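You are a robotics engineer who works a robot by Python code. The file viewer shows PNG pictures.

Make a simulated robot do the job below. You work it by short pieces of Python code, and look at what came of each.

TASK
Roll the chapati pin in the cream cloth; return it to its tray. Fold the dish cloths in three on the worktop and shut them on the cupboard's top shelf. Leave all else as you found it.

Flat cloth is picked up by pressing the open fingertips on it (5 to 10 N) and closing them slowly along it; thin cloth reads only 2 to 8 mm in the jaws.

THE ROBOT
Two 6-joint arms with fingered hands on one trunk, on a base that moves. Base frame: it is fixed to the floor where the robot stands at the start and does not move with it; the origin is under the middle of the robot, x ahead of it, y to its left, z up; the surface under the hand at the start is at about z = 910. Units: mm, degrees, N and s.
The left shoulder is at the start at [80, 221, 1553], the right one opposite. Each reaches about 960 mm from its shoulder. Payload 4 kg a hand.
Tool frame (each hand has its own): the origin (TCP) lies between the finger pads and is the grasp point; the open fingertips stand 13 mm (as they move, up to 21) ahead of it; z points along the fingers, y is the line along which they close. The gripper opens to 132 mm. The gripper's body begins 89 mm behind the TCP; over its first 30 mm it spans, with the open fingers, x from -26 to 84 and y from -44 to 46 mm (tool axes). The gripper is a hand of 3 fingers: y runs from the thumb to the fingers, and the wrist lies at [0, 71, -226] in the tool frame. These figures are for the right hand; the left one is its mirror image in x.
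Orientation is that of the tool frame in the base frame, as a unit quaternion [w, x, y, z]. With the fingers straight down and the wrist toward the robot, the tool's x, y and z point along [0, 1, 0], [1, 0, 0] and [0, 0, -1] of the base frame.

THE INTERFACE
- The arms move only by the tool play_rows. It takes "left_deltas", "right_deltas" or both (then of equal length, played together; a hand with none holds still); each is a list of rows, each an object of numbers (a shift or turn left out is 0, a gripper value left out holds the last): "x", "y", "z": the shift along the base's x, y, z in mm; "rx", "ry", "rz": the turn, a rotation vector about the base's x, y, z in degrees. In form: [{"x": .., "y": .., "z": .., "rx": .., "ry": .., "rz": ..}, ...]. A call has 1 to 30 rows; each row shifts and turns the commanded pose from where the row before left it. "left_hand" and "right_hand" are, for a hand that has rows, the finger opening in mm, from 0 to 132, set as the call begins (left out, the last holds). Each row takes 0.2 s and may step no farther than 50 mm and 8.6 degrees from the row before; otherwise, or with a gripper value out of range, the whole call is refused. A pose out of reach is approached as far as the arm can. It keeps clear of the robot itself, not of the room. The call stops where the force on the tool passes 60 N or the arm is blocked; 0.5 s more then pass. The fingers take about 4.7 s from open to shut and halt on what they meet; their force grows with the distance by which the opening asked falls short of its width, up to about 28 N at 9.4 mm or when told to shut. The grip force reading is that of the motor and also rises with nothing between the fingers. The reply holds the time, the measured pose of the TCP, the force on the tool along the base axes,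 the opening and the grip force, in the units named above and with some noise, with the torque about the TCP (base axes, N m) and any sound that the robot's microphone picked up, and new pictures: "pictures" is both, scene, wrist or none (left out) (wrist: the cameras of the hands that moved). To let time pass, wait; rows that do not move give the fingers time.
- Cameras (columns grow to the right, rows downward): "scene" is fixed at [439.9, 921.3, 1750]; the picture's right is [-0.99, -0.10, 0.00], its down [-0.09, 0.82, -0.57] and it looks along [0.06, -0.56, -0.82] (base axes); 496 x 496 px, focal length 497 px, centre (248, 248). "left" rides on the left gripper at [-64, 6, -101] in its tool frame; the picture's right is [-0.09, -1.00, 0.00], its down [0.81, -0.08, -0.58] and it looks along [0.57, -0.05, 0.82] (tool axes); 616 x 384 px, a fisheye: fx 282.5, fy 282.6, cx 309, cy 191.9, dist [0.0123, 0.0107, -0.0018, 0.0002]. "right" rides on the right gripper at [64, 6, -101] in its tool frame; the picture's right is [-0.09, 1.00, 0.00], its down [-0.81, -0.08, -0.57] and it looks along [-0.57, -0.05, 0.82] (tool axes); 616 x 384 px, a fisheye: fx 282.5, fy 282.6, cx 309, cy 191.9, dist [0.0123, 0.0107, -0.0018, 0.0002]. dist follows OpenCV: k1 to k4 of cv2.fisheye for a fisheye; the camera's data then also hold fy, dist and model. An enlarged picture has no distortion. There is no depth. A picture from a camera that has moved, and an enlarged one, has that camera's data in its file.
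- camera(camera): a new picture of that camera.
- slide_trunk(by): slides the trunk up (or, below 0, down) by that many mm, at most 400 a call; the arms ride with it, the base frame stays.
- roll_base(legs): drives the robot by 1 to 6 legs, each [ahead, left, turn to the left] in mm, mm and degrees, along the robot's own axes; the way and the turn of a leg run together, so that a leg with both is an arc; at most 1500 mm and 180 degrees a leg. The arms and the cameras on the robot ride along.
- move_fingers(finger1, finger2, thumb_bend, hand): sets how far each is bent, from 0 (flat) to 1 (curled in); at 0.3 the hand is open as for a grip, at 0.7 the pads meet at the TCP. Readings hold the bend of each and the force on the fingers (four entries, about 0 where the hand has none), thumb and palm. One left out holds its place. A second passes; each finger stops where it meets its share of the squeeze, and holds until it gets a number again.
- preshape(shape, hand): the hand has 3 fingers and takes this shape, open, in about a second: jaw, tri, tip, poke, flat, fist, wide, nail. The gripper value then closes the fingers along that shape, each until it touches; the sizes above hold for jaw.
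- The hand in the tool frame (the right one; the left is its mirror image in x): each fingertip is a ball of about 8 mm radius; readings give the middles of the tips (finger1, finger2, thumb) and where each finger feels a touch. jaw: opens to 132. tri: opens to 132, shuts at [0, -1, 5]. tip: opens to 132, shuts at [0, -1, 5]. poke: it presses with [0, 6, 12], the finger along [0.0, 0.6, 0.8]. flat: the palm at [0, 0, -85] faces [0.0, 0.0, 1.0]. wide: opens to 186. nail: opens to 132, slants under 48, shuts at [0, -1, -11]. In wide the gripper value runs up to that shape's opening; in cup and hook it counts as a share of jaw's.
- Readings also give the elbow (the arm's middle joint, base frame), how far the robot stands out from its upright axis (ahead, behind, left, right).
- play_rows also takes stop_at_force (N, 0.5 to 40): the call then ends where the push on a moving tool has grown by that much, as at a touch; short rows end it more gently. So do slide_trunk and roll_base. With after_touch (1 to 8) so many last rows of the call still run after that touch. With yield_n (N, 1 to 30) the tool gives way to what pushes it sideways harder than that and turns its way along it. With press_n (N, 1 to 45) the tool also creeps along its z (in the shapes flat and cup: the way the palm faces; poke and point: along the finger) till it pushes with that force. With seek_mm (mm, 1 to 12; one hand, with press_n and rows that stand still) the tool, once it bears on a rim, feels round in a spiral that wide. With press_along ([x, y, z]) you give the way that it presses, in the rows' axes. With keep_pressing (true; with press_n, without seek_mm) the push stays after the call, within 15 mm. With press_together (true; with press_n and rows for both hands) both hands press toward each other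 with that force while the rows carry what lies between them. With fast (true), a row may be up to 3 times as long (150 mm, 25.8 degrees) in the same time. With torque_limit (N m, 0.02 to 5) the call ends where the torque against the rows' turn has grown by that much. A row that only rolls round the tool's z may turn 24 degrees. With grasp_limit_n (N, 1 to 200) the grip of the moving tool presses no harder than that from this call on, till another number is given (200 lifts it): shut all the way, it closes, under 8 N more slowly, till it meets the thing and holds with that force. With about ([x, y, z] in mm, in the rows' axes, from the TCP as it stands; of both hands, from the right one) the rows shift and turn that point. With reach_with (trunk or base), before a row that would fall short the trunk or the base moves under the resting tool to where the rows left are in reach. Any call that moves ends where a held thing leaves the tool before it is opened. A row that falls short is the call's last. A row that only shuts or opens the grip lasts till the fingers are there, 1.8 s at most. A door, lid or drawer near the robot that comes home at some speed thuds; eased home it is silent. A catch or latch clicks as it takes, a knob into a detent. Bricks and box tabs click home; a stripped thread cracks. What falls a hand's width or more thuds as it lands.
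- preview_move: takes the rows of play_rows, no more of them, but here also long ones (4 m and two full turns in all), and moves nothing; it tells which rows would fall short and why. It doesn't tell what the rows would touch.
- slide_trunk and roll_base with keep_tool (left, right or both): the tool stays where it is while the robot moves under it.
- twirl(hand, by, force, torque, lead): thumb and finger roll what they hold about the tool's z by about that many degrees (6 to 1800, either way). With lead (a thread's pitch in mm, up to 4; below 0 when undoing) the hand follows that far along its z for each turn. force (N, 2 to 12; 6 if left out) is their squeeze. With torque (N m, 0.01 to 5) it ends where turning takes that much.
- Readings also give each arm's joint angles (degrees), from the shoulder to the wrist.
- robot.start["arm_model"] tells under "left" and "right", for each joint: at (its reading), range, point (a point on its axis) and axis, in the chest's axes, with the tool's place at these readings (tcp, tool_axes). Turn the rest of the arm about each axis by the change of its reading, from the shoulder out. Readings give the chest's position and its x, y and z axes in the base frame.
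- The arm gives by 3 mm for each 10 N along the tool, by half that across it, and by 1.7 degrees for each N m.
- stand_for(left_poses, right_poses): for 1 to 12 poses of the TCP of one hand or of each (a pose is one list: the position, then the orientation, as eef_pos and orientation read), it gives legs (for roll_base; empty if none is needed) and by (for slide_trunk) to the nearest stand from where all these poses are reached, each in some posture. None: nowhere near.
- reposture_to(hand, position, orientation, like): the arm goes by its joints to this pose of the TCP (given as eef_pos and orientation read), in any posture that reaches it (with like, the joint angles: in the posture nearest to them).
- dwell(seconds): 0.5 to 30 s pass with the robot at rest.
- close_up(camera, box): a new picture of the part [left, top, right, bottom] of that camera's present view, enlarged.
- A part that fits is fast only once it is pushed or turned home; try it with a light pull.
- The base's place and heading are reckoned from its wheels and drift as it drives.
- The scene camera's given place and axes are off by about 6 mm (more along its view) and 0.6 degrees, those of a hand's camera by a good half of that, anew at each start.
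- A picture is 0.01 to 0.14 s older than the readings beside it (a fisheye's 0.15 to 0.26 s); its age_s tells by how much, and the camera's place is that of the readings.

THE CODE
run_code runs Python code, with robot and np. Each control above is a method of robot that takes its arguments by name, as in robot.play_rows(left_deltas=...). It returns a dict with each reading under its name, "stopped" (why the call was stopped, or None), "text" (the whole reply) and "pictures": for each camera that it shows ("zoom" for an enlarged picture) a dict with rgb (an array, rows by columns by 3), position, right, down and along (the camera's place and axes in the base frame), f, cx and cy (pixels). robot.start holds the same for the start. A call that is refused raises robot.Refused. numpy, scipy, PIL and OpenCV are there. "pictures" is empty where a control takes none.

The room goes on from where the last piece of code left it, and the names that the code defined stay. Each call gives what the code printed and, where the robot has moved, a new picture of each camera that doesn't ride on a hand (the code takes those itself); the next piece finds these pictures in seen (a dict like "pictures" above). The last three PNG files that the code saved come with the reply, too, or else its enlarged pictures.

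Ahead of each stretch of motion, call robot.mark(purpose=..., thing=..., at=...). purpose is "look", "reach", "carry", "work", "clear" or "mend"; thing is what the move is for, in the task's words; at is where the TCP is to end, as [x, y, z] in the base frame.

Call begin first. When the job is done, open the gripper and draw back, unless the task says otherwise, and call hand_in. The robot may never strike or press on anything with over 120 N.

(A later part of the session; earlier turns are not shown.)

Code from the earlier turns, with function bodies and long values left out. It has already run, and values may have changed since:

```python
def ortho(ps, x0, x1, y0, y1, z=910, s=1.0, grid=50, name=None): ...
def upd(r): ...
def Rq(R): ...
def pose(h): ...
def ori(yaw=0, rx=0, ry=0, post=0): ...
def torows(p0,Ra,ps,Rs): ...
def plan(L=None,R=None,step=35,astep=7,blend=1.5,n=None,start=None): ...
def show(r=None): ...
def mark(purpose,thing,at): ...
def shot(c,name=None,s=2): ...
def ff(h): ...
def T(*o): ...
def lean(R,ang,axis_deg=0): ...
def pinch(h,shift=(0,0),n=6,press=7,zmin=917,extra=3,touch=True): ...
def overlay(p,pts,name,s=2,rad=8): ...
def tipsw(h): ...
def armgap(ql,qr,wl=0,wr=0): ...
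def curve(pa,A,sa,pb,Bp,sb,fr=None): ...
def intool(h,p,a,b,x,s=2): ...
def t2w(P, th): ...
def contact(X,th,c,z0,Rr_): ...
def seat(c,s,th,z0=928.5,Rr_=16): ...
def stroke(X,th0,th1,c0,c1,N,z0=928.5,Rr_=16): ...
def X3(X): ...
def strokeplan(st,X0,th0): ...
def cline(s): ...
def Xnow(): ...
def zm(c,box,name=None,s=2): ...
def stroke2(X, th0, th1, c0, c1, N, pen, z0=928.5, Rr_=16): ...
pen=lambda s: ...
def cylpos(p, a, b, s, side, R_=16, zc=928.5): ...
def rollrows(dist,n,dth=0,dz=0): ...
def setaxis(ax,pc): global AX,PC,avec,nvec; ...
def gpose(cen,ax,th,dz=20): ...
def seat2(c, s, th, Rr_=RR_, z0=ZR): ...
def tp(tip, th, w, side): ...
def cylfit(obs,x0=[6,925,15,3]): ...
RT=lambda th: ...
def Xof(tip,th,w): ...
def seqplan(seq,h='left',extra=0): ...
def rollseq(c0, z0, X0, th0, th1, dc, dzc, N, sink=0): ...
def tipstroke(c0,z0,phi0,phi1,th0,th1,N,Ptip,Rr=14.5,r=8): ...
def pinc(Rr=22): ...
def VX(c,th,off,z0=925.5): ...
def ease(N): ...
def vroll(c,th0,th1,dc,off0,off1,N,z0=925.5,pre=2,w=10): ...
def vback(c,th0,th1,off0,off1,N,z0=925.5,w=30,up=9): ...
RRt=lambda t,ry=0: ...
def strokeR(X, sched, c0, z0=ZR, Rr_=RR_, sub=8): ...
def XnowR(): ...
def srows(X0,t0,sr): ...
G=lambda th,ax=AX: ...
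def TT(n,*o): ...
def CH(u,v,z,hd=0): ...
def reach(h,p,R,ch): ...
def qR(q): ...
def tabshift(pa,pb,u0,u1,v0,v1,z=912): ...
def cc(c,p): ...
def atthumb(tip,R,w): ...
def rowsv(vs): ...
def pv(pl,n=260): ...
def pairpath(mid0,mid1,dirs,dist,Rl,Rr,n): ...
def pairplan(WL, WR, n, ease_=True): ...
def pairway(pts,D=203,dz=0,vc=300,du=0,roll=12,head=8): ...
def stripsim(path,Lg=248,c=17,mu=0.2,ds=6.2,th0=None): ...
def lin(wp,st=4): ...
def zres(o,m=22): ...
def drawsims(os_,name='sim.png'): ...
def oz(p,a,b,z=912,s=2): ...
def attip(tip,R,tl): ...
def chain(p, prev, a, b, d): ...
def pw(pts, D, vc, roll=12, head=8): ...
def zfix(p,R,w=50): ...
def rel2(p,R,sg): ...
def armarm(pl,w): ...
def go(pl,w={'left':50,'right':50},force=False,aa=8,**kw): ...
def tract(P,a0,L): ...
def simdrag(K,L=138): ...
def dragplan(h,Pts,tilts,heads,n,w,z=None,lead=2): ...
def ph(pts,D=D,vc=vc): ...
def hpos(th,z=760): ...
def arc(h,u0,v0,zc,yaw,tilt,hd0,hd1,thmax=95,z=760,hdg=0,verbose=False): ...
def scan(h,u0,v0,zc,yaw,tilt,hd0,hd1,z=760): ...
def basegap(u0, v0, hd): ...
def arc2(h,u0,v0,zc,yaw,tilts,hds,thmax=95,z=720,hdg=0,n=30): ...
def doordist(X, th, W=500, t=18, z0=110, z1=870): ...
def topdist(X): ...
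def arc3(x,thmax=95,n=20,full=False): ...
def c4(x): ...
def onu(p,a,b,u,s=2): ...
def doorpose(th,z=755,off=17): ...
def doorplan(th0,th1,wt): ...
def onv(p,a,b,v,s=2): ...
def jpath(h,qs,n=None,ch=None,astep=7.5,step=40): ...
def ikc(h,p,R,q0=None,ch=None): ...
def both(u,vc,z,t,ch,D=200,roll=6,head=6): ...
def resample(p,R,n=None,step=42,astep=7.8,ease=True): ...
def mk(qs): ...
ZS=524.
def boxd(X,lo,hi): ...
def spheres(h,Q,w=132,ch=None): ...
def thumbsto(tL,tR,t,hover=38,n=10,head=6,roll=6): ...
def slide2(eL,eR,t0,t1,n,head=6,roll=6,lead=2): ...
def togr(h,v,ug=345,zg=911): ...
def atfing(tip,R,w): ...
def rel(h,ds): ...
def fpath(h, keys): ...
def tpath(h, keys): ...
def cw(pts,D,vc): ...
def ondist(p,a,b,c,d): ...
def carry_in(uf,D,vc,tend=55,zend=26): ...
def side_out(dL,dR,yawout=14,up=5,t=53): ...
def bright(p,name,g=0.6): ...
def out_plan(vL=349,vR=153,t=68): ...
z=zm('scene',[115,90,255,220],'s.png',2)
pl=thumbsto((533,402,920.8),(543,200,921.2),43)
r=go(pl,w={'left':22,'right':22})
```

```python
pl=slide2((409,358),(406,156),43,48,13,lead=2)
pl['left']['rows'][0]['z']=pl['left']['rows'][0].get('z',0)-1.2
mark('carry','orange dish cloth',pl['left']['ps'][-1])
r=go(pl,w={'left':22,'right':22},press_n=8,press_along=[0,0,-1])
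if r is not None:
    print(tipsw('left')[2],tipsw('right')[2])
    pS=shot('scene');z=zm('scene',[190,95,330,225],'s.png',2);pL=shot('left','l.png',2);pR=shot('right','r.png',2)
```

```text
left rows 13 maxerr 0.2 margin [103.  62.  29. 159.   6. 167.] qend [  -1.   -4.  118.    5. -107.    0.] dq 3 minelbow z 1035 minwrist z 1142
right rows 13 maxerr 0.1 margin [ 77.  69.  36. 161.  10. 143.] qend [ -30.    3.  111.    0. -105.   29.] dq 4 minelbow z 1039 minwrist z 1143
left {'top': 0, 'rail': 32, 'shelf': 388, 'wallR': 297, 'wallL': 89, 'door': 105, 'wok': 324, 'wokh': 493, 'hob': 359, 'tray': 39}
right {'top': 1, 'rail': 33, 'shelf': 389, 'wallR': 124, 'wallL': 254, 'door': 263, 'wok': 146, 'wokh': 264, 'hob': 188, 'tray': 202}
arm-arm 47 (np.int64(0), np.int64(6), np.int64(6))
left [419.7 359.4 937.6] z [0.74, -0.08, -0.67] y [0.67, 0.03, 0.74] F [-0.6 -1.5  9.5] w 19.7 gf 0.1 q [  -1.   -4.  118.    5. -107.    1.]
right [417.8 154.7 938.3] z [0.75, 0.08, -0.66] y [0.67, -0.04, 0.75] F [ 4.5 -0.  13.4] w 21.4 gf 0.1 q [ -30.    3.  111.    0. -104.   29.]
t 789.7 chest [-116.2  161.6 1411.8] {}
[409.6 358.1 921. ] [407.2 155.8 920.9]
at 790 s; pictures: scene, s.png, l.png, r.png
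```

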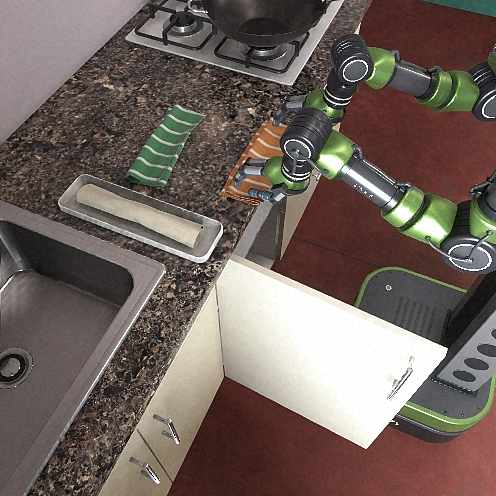

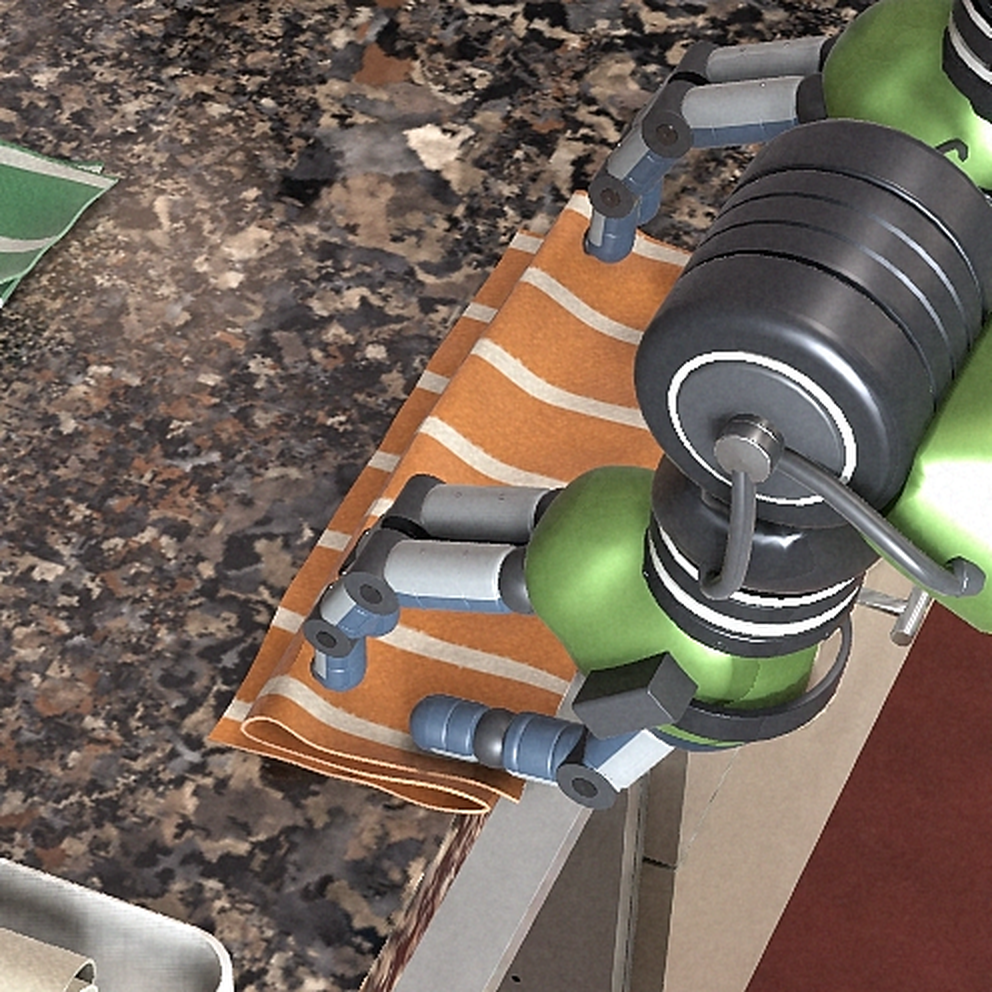

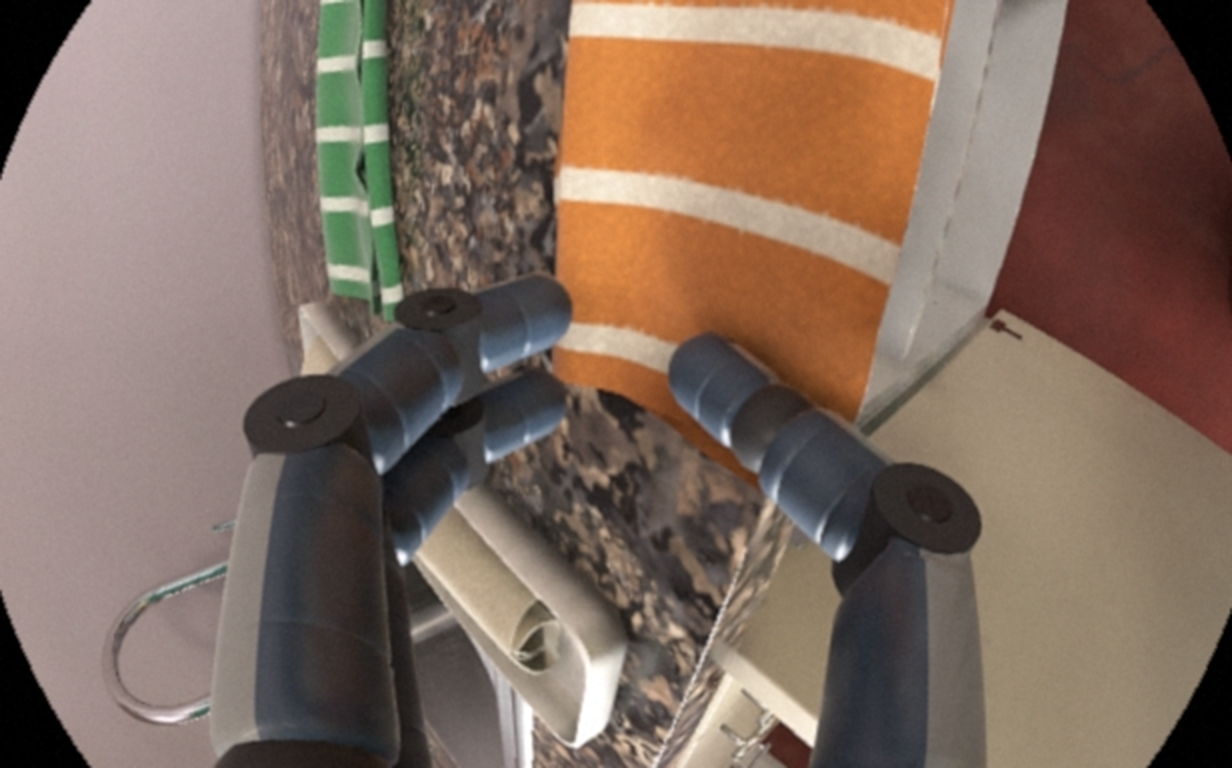

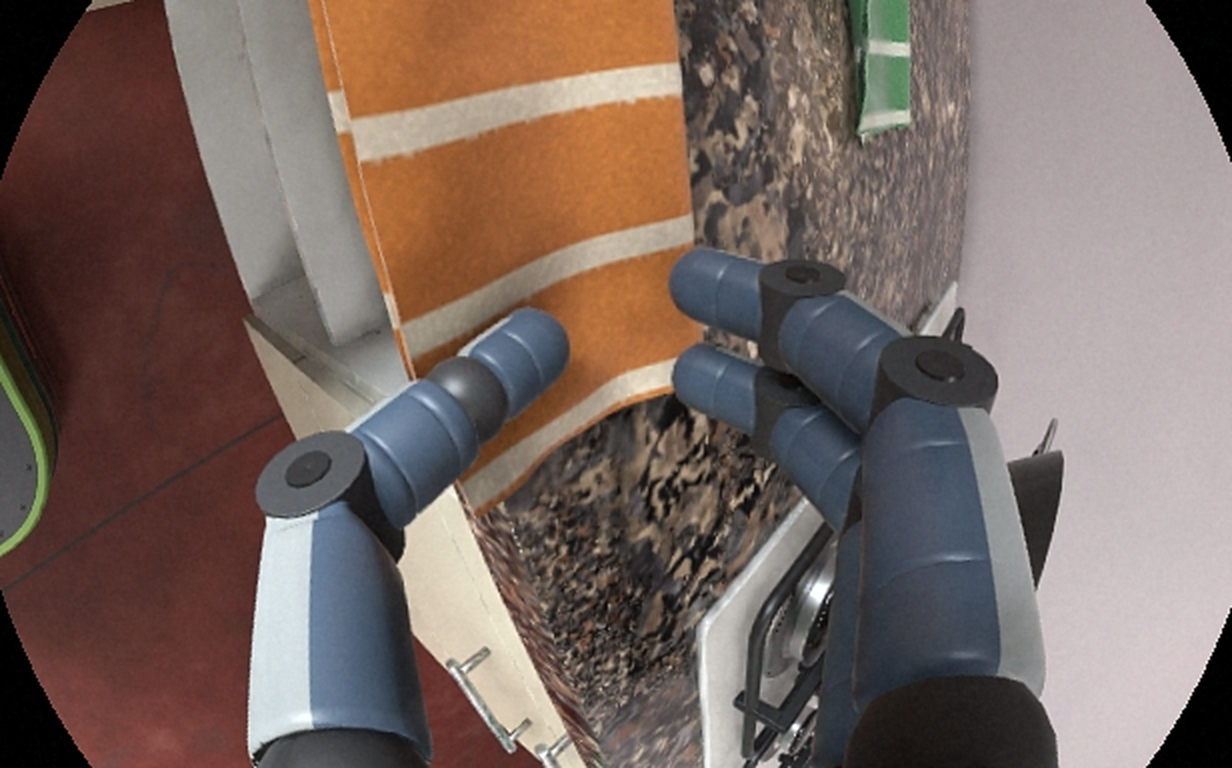

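```python
print('L',np.round(onv(z,489,806,386)),np.round(onv(z,517,802,377)),oz(pL,895,270,920),'R',oz(pR,478,513,921),oz(pR,392,310,918),oz(pR,338,112,918))
def goround(vL,vR,dzL=2.5,dzR=4.5):
    pl={}
    for h,v,dz in(('left',vL,dzL),('right',vR,dzR)):
        t=tipsw(h)[2];u=t[0]
        keys=[(u,t[1],930+dz,48,23,6),(u-4,t[1],939+dz,49,26,5),(390,v,941+dz,51,28,4),(372,v,936+dz,53,28,2),(362,v,924+dz,55,28,1),(360,v,909+dz,56,28,0),(364,v,898+dz,56,28,0)]
        pl.update(tpath(h,keys))
    return pl
vl,vr=354,158
pl=goround(vl,vr)
mark('reach','orange dish cloth',(377,vl,915))
r=go(pl,w={'left':28,'right':28},lh=28,rh=28)
if r is not None:
    print(np.round(tipsw('left'),1),np.round(tipsw('right'),1))
    pS=shot('scene');z=zm('scene',[205,100,335,230],'s.png',2);pL=shot('left','l.png',2);pR=shot('right','r.png',2)
```

```text
L [383. 386. 926.] [377. 377. 921.] [376. 321. 920.] R [382. 124. 921.] [380. 175. 918.] [380. 213. 918.]
left rows 7 maxerr 0.2 margin [103.  49.  20. 159.   6. 172.] qend [ -4. -17. 124.   0. -91.  -0.] dq 5 minelbow z 1036 minwrist z 1107
right rows 7 maxerr 0.2 margin [ 69.  60.  29. 155.   7. 139.] qend [-38.  -6. 114.  -9. -95.  32.] dq 4 minelbow z 1035 minwrist z 1109
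left {'top': 10, 'rail': 57, 'shelf': 381, 'wallR': 298, 'wallL': 136, 'door': 131, 'wok': 333, 'wokh': 492, 'hob': 362, 'tray': 85}
right {'top': 12, 'rail': 59, 'shelf': 383, 'wallR': 129, 'wallL': 308, 'door': 282, 'wok': 162, 'wokh': 285, 'hob': 187, 'tray': 257}
arm-arm 34 (np.int64(5), np.int64(6), np.int64(6))
left [373.5 353.3 919. ] z [0.82, -0.06, -0.56] y [0.56, -0.03, 0.83] F [-2.5 -1.8  2.5] w 27.9 gf 0.0 q [ -4. -17. 124.   0. -91.   0.]
right [372.2 157.5 916.3] z [0.82, 0.06, -0.57] y [0.57, 0.04, 0.82] F [-0.1 -2.1 -2.9] w 27.9 gf 0.0 q [-38.  -6. 114.  -9. -95.  32.]
t 791.7 chest [-114.9  161.5 1411.7] {}
[[389.5 340.4 933.5]
 [390.2 364.8 934.6]
 [363.7 353.7 897.7]] [[387.2 170.7 931.8]
 [389.7 147.2 931.3]
 [362.2 156.6 894.7]]
at 792 s; pictures: scene, s.png, l.png, r.png
```

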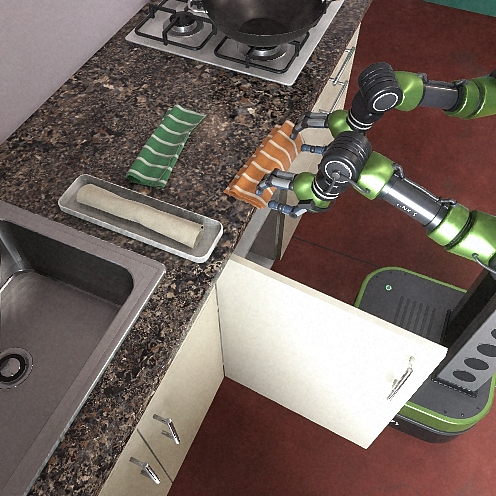

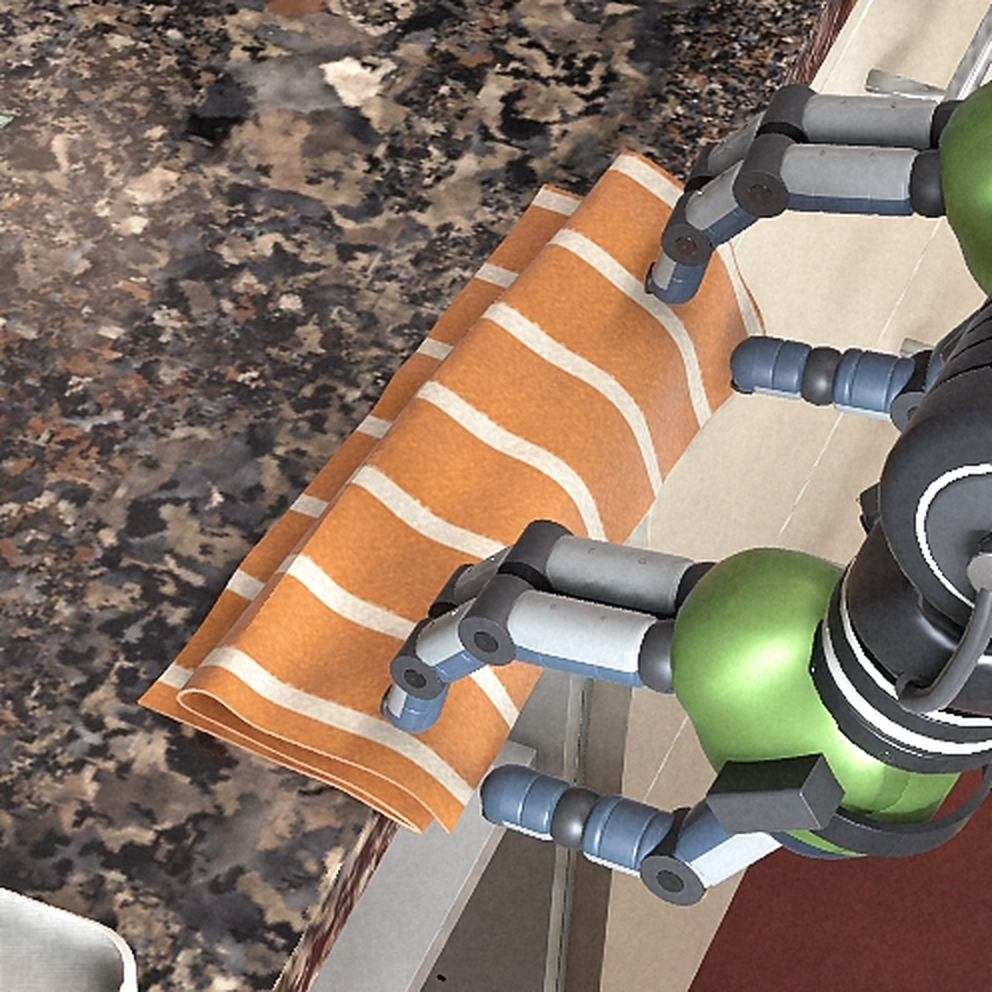

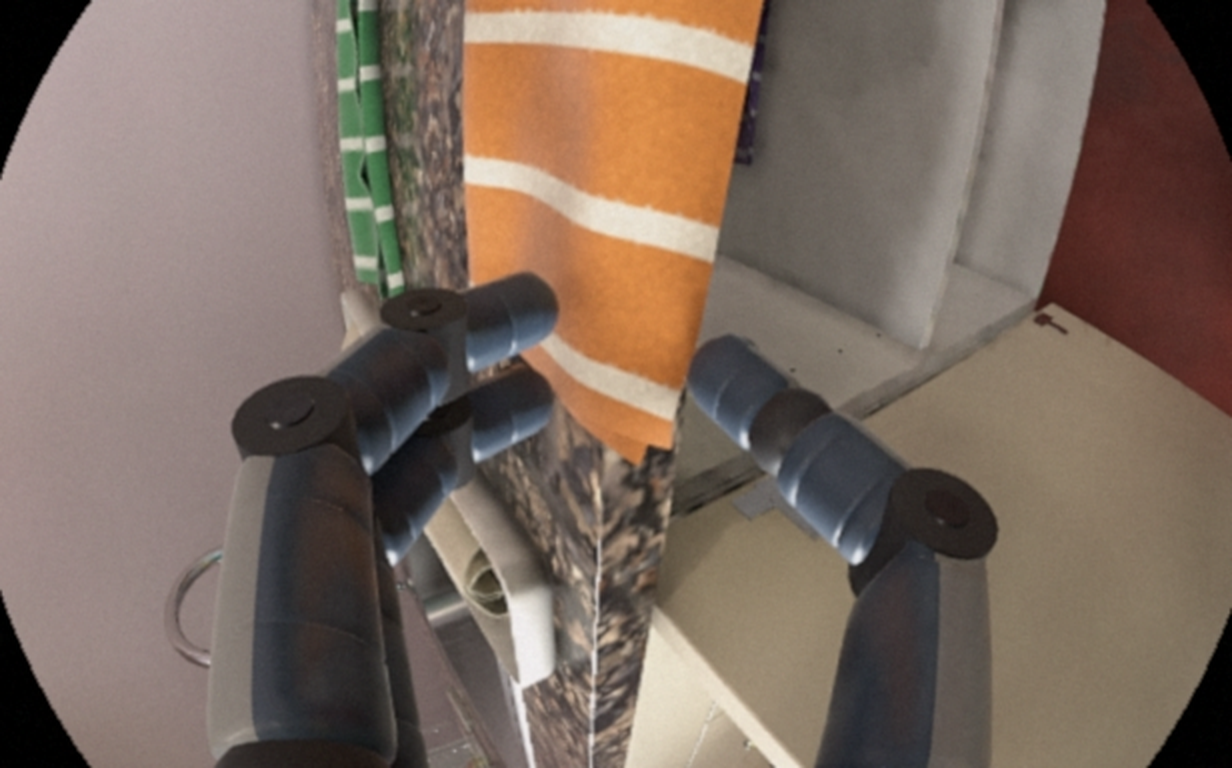

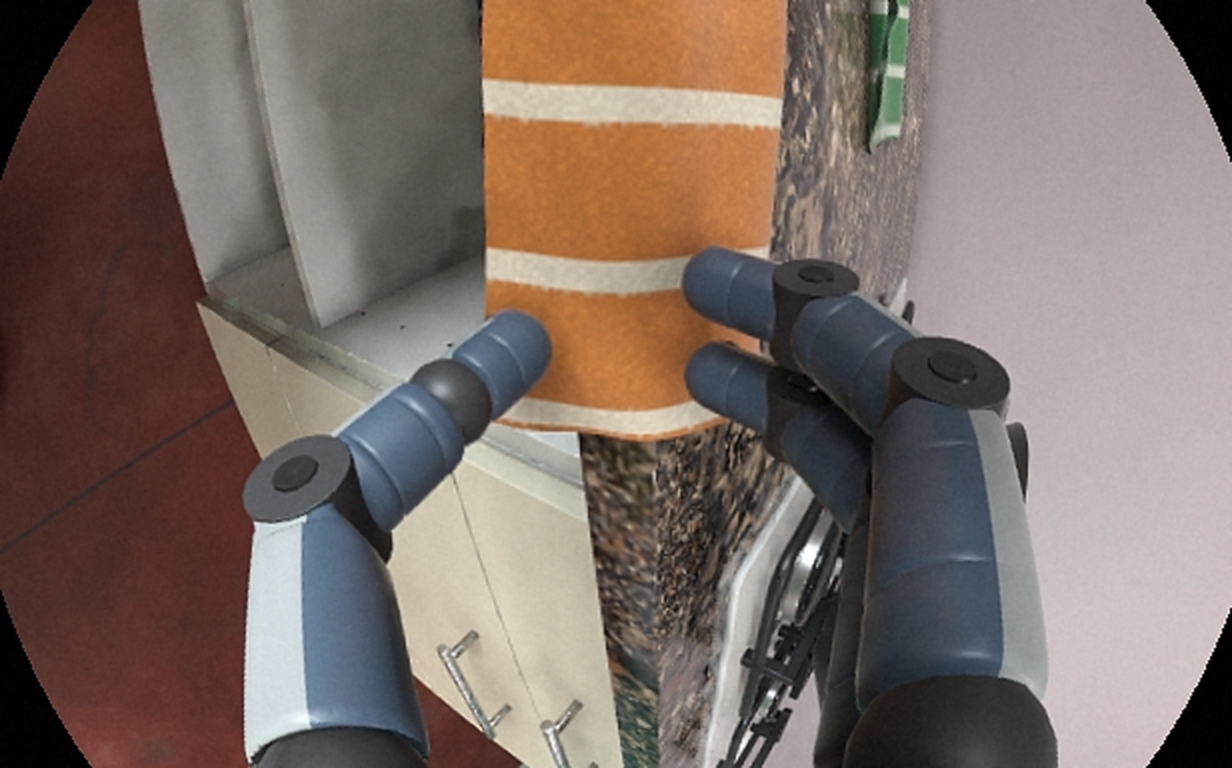

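```python
import inspect
pS=shot('scene','s.png'); pL=shot('left','l.png'); pR=shot('right','r.png')
show()
```

```text
left [373.5 353.3 919. ] z [0.82, -0.06, -0.56] y [0.56, -0.03, 0.83] F [-2.5 -1.8  2.5] w 27.9 gf 0.0 q [ -4. -17. 124.   0. -91.   0.]
right [372.2 157.5 916.3] z [0.82, 0.06, -0.57] y [0.57, 0.04, 0.82] F [-0.1 -2.1 -2.9] w 27.9 gf 0.0 q [-38.  -6. 114.  -9. -95.  32.]
t 791.7 chest [-114.9  161.5 1411.7] {}
at 792 s; pictures: s.png, l.png, r.png
```

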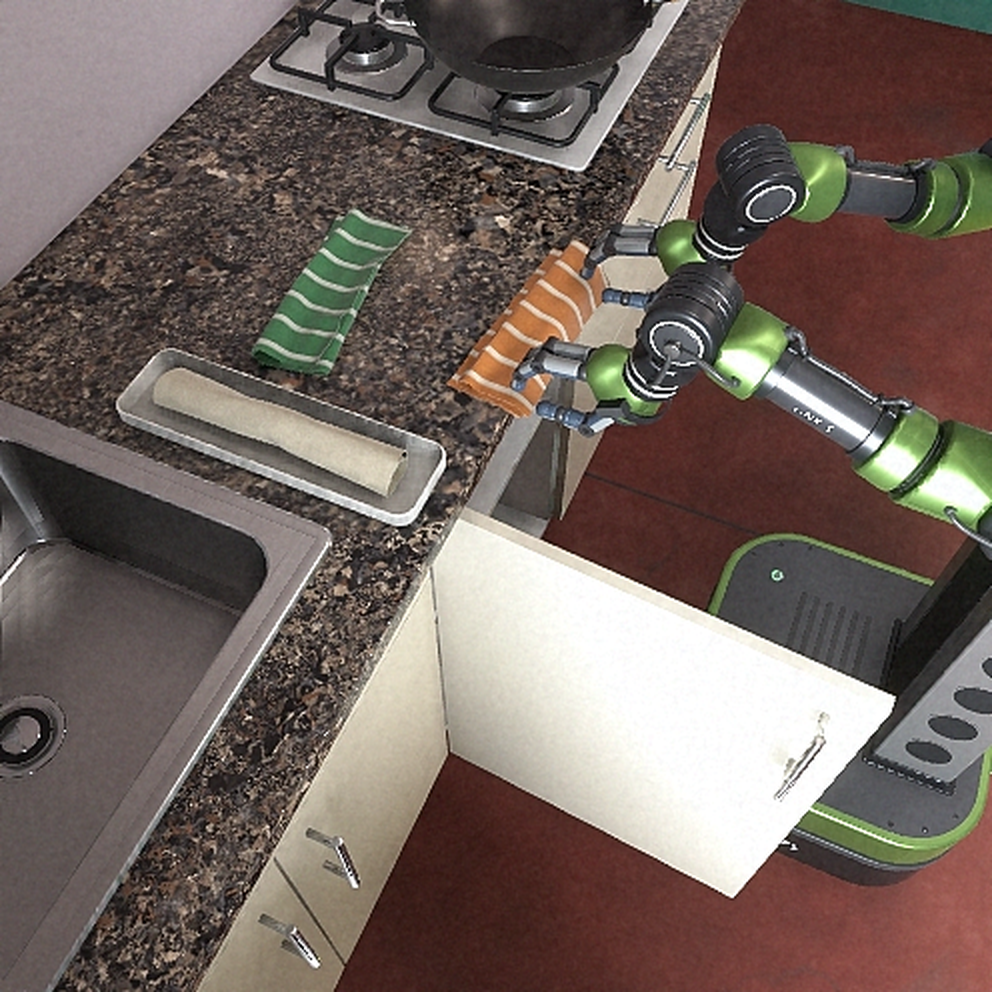

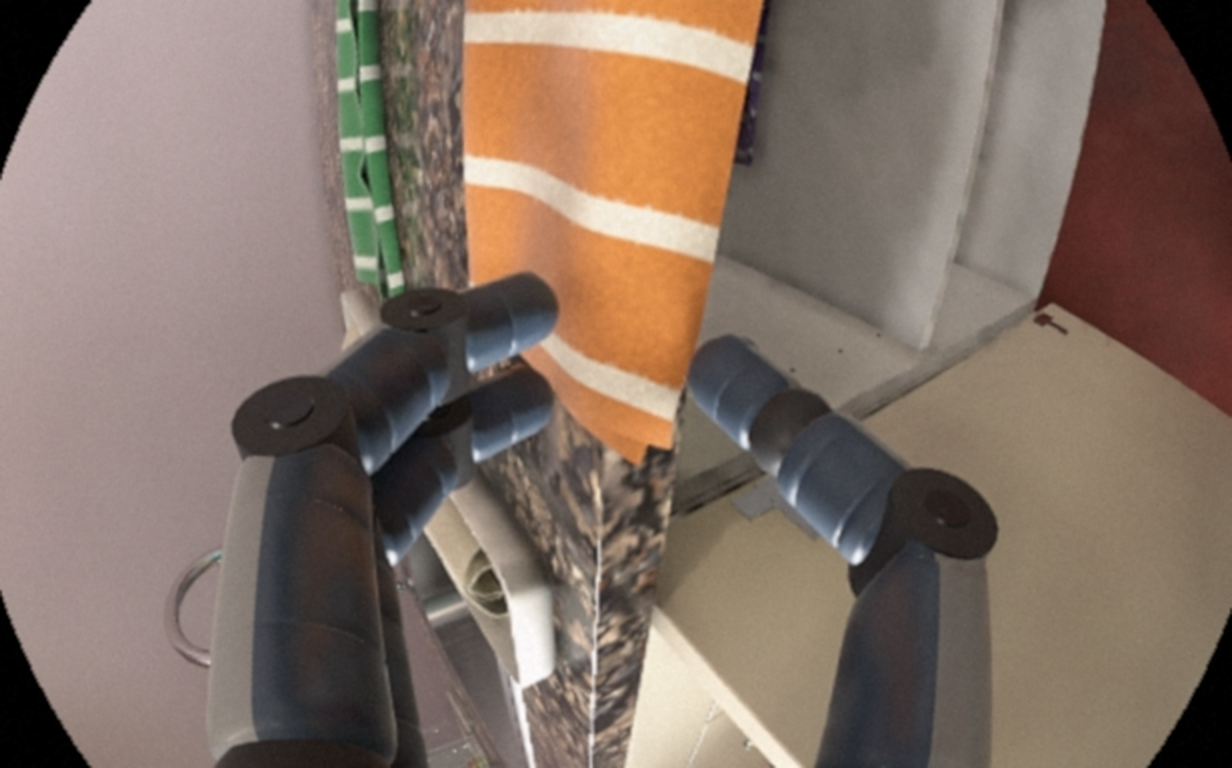

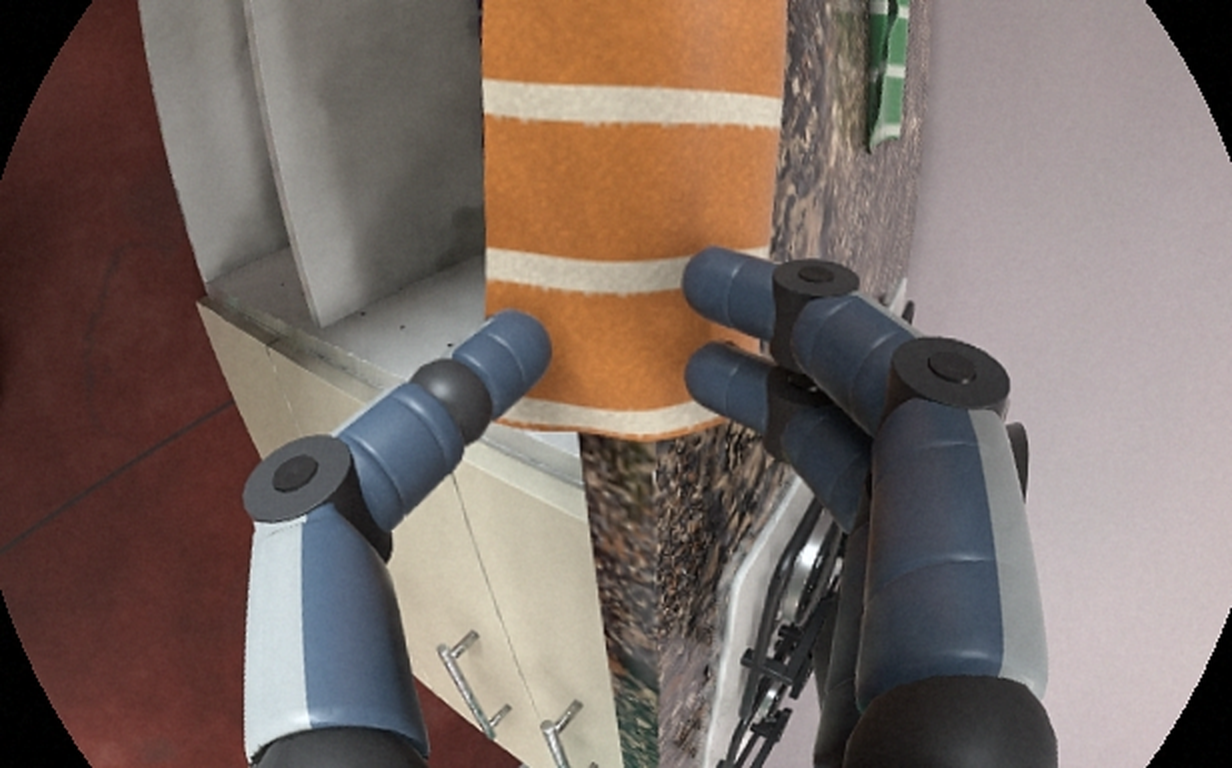

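```python
z=zm('scene',[212,108,322,218],'z.png',s=2)
print(z['rgb'].shape)
```

```text
(496, 496, 3)
at 792 s; pictures: z.png
```

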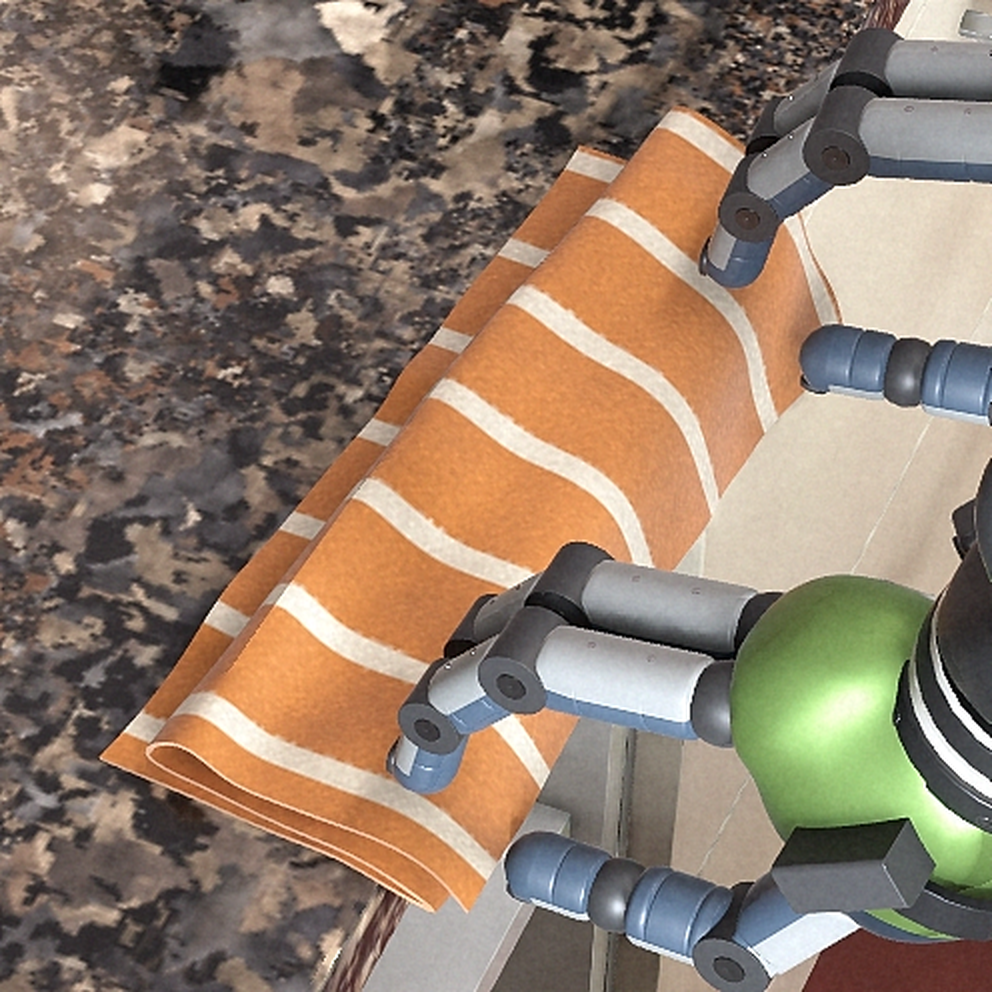

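```python
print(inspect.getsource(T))
print('far hem L',oz(z,100,760,914),'far hem R',oz(z,580,147,914))
print('far fold L',oz(z,148,745,920),'far fold R',oz(z,672,108,921), 'mid', oz(z,428,392,920))
print('edge',oz(z,385,888,912),oz(z,328,965,912))
TT('L top hem corner',(z,470,912),(pL,672,448))
TT('L near fold',(z,432,910),(pL,642,464))
for h in ('left','right'): print(h,np.round(tipsw(h),1))
TT('stripe2 hem',(z,548,778),(pL,716,243))
TT('stripe R2 hem',(z,772,426),(pR,486,265))
TT('stripe R3 hem',(z,716,505),(pR,484,93))
```

```text
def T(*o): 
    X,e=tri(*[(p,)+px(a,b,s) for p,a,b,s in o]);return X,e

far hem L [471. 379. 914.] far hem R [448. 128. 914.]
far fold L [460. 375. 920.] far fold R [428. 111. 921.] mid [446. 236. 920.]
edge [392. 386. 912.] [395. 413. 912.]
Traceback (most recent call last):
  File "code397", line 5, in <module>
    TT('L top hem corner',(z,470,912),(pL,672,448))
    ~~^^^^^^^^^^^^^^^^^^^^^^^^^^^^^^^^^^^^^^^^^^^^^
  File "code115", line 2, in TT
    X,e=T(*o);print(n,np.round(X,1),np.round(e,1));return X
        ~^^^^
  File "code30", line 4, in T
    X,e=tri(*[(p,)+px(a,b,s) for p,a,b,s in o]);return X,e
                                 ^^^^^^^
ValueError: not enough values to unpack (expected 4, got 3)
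at 792 s; pictures: none, as the robot has not moved
```

```python
TT('L top hem corner',(z,470,912,2),(pL,672,448,2))
TT('L near fold',(z,432,910,2),(pL,642,464,2))
for h in ('left','right'): print(h,np.round(tipsw(h),1))
TT('stripe2 hem',(z,548,778,2),(pL,716,243,2))
TT('stripe R2 hem',(z,772,426,2),(pR,486,265,2))
TT('stripe R3 hem',(z,716,505,2),(pR,484,93,2))
TT('stripe R2 fold',(z,592,208,2),(pR,770,258,2))
TT('stripe R3 fold',(z,517,295,2),(pR,783,112,2))
TT('stripe L2 fold',(z,274,598,2),(pL,466,170,2))
```

```text
L top hem corner [372.6 377.6 902.3] [1.3 1.3]
L near fold [379.1 384.9 907. ] [2.1 2.1]
left [[389.5 340.4 933.5]
 [390.2 364.8 934.6]
 [363.7 353.7 897.7]]
right [[387.2 170.7 931.8]
 [389.7 147.2 931.3]
 [362.2 156.6 894.7]]
stripe2 hem [373.6 325.7 896.2] [1.2 1.2]
stripe R2 hem [372.4 169.7 877.3] [0.5 0.5]
stripe R3 hem [372.8 210.7 884.5] [1.2 1.2]
stripe R2 fold [430.9 161.8 926.8] [0.2 0.2]
stripe R3 fold [435.7 202.1 927.6] [0.5 0.5]
stripe L2 fold [450.7 321.3 922.7] [0.8 0.8]
at 792 s; pictures: none, as the robot has not moved
```

```python
def tcprows(h,keys):
    sg=1 if h=='left' else -1;p0,R0_=pose(h)
    Rs=np.array([ori(0,0,-k[3],-sg*4) for k in keys]);ps_=np.array([k[:3] for k in keys],float)
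    return {h:dict(ps=ps_,Rs=Rs,rows=torows(p0,R0_,ps_,Rs))}
RL_=ori(0,0,-56,-4);RR_=ori(0,0,-56,4)
eL=atfing((398,353,919.8),RL_,40);eR=atfing((405,159,919.8),RR_,62)
print(eL,eR)
sL=pose('left')[0];sR=pose('right')[0]
fu=[-.5,-.7,-.7,-.5,-.1,.4,.8,1,1,1];fz=[0,0,.05,.16,.32,.5,.68,.84,.95,1]
kL=[(sL[0]+(eL[0]-sL[0])*a,sL[1]+(eL[1]-sL[1])*b,sL[2]+(eL[2]-sL[2])*b,56) for a,b in zip(fu,fz)]
kR=[(sR[0]+(eR[0]-sR[0])*a*(.5 if a<0 else 1),sR[1]+(eR[1]-sR[1])*b,sR[2]+(eR[2]-sR[2])*b,56) for a,b in zip(fu,fz)]
pl={**tcprows('left',kL),**tcprows('right',kR)}
for h,k,we,R in(('left',kL,40,RL_),('right',kR,62,RR_)):
    for i,q in enumerate(k):
        w=min(we,28+5.6*(i+1));p=np.array(q[:3])
        print(h,i,w,np.round((p+R@[0,w/2+8.2,5])[[0,2]]),np.round((p+R@[0,-w/2-9,4])[[0,2]]))
```

```text
[378.1 354.4 899.2] [379.  157.2 890.1]
left 0 33.6 [389. 937.] [360. 895.]
left 1 39.2 [390. 939.] [358. 893.]
left 2 40 [390. 939.] [357. 892.]
left 3 40 [391. 936.] [358. 890.]
left 4 40 [393. 933.] [360. 886.]
left 5 40 [395. 930.] [362. 883.]
left 6 40 [397. 926.] [364. 879.]
left 7 40 [398. 923.] [365. 876.]
left 8 40 [398. 921.] [365. 874.]
left 9 40 [398. 920.] [365. 873.]
right 0 33.6 [389. 934.] [359. 893.]
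right 1 39.2 [390. 937.] [357. 890.]
right 2 44.8 [391. 938.] [356. 887.]
right 3 50.4 [393. 937.] [355. 882.]
right 4 56.0 [396. 935.] [355. 875.]
right 5 61.599999999999994 [401. 933.] [356. 868.]
right 6 62 [404. 928.] [359. 863.]
right 7 62 [405. 924.] [360. 859.]
right 8 62 [405. 921.] [360. 856.]
right 9 62 [405. 920.] [360. 855.]
at 792 s; pictures: none, as the robot has not moved
```

```python
mark('mend','orange dish cloth',eR)
r=go(pl,w={'left':40,'right':62},lh=40,rh=62)
for h in ('left','right'): ff(h);print(np.round(tipsw(h),1))
z=zm('scene',[212,108,322,218],'z.png',s=2);pL=shot('left','l.png'); pR=shot('right','r.png')
```

```text
left rows 10 maxerr 0.0 margin [103.  49.  23. 164.  24. 171.] qend [ -4. -16. 120.   0. -87.  -1.] dq 1 minelbow z 1042 minwrist z 1084
right rows 10 maxerr 0.0 margin [ 69.  60.  33. 155.  21. 139.] qend [-37.  -6. 109.  -9. -90.  33.] dq 1 minelbow z 1035 minwrist z 1075
left {'top': -1, 'rail': 55, 'shelf': 355, 'wallR': 290, 'wallL': 127, 'door': 119, 'wok': 356, 'wokh': 504, 'hob': 375, 'tray': 89}
right {'top': -1, 'rail': 50, 'shelf': 339, 'wallR': 117, 'wallL': 297, 'door': 272, 'wok': 189, 'wokh': 299, 'hob': 202, 'tray': 254}
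arm-arm 35 (np.int64(0), np.int64(6), np.int64(6))
left [377.8 354.  900.1] z [0.83, -0.06, -0.56] y [0.56, -0.05, 0.83] F [-1.9 -1.8  3.4] w 40.0 gf 0.0 q [ -4. -17. 120.  -0. -87.  -0.]
right [378.8 157.5 890.9] z [0.83, 0.06, -0.56] y [0.56, 0.04, 0.83] F [-0.5 -2.  -2.1] w 62.1 gf 0.1 q [-38.  -6. 110.  -9. -90.  33.]
t 794.1 chest [-115.6  161.4 1411.8] {}
left ff [0.0, 0.0, 0.1, 0.1, 0.0, 0.0] tips [[-12.3, 28.6, 5.8], [12.0, 28.4, 5.2], [-0.2, -29.3, 4.4]] bend [0.58, 0.57, 0.58]
[[397.6 340.1 920.5]
 [398.8 364.4 920.8]
 [365.1 354.8 873.3]]
right ff [0.1, 0.1, 0.1, 0.1, 0.1, 0.1] tips [[11.8, 38.9, 5.1], [-12.0, 38.7, 4.8], [-0.6, -39.8, 4.4]] bend [0.51, 0.51, 0.51]
[[403.8 171.2 920.3]
 [405.2 147.5 920.4]
 [360.3 155.4 855.4]]
at 795 s; pictures: scene, z.png, l.png, r.png
```

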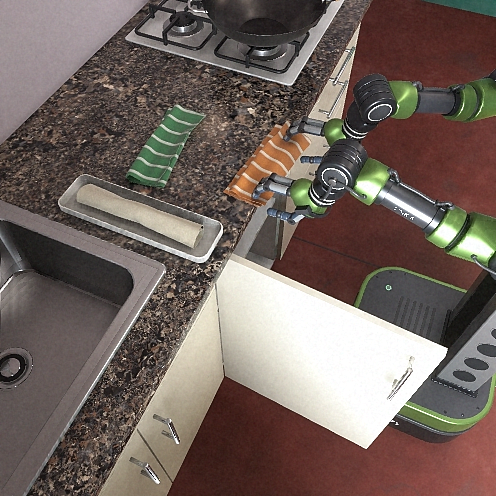

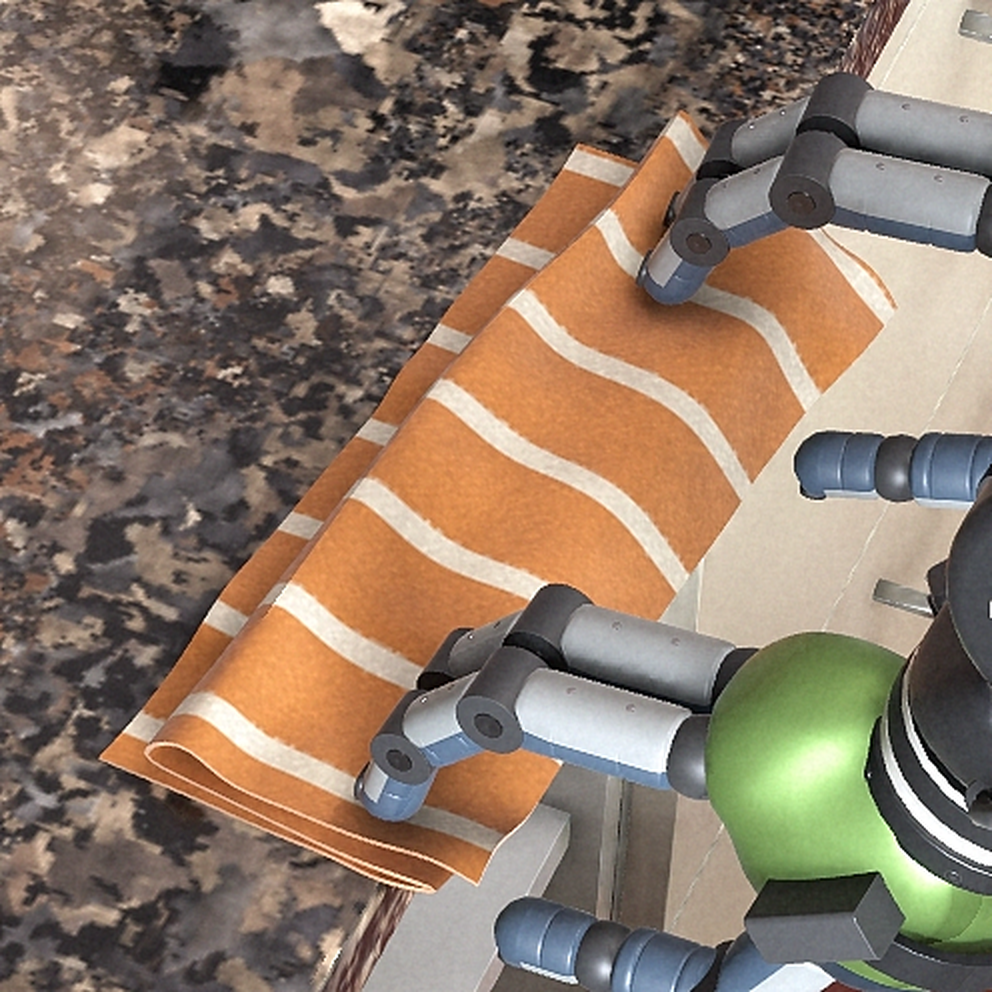

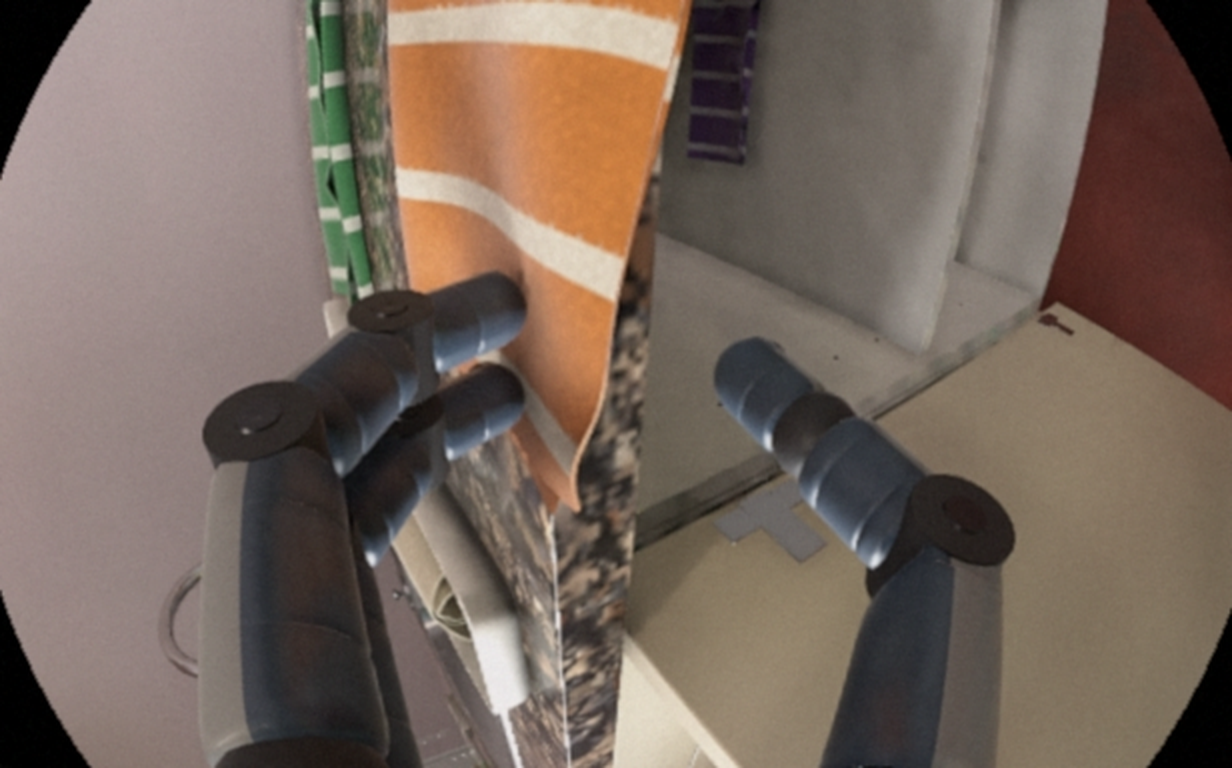

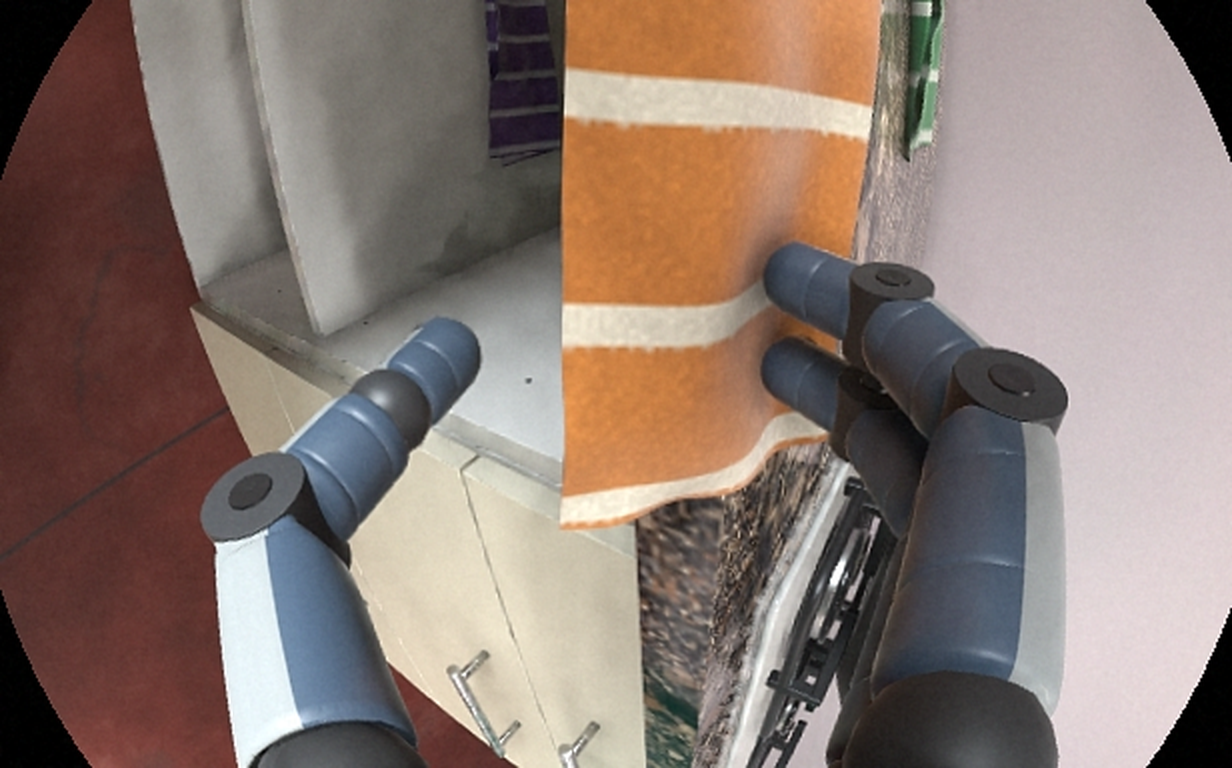

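```python
TT('stripe R2 hem',(z,811,403,2),(pR,563,326,2))
TT('stripe R3 hem',(z,745,490,2),(pR,565,96,2))
TT('R corner',(z,897,305,2),(pR,562,528,2))
TT('L corner',(z,478,886,2),(pL,578,512,2))
TT('L fold',(z,432,892,2),(pL,550,514,2))
TT('L stripe1 hem',(z,497,842,2),(pL,575,462,2))
print('far hem L',oz(z,100,760,914),'far hem R',oz(z,578,145,914))
print('far fold L',oz(z,148,745,920),'far fold R',oz(z,681,112,924))
```

```text
stripe R2 hem [363.  168.4 889. ] [0.2 0.2]
stripe R3 hem [366.1 209.4 891.9] [1. 1.]
R corner [354.8 123.  889. ] [0.4 0.4]
L corner [370.4 379.1 914.9] [1.3 1.3]
L fold [379.4 386.7 916.9] [1. 1.]
L stripe1 hem [371.3 365.3 915.3] [1.5 1.5]
far hem L [471. 379. 914.] far hem R [448. 127. 914.]
far fold L [460. 375. 920.] far fold R [424. 114. 924.]
at 795 s; pictures: none, as the robot has not moved
```

```python
ds=[(0,0,0),(0,0,0),(2,0,0),(6,0,0),(11,0,0),(16,0,0),(20,0,0),(22.5,0,0)]
pl=rel('right',ds)
mark('mend','orange dish cloth',pl['right']['ps'][-1])
r=go(pl,w={'left':40,'right':62},press_n=8,press_along=[0,0,-1])
for h in ('left','right'): ff(h);print(np.round(tipsw(h),1))
z=zm('scene',[212,108,322,218],'z.png',s=2);pL=shot('left','l.png'); pR=shot('right','r.png')
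```

```text
right rows 8 maxerr 0.0 margin [ 70.  60.  38. 155.  25. 139.] qend [-35.  -3. 106.  -9. -89.  30.] dq 1 minelbow z 1035 minwrist z 1076
right {'top': 0, 'rail': 37, 'shelf': 333, 'wallR': 115, 'wallL': 287, 'door': 270, 'wok': 180, 'wokh': 296, 'hob': 194, 'tray': 245}
arm-arm 35 (np.int64(0), np.int64(6), np.int64(6))
left [376.4 354.  900.5] z [0.83, -0.06, -0.56] y [0.56, -0.05, 0.83] F [-1.7 -2.6  3.4] w 40.6 gf 0.1 q [ -4. -17. 120.  -0. -87.  -0.]
right [400.  158.9 888.5] z [0.84, 0.06, -0.54] y [0.54, 0.04, 0.84] F [-3.9 -1.6 11.9] w 62.7 gf 0.1 q [-36.  -4. 106.  -9. -87.  31.]
t 796.9 chest [-117.6  161.4 1411.8] {}
left ff [0.0, 0.0, 0.1, 0.0, 0.1, 0.1] tips [[-13.0, 27.8, 5.5], [12.0, 28.4, 4.9], [-0.2, -29.3, 4.4]] bend [0.58, 0.58, 0.58]
[[395.5 339.5 920.4]
 [397.1 364.4 921.4]
 [363.8 354.9 873.7]]
right ff [0.0, 0.0, 0.0, 0.0, 0.0, 0.1] tips [[11.1, 39.7, 5.1], [-11.5, 39.9, 5.4], [-0.6, -39.8, 4.4]] bend [0.51, 0.51, 0.51]
[[424.8 171.9 919.1]
 [426.8 149.4 919.2]
 [382.3 156.9 852.6]]
at 800 s; pictures: scene, z.png, l.png, r.png
```

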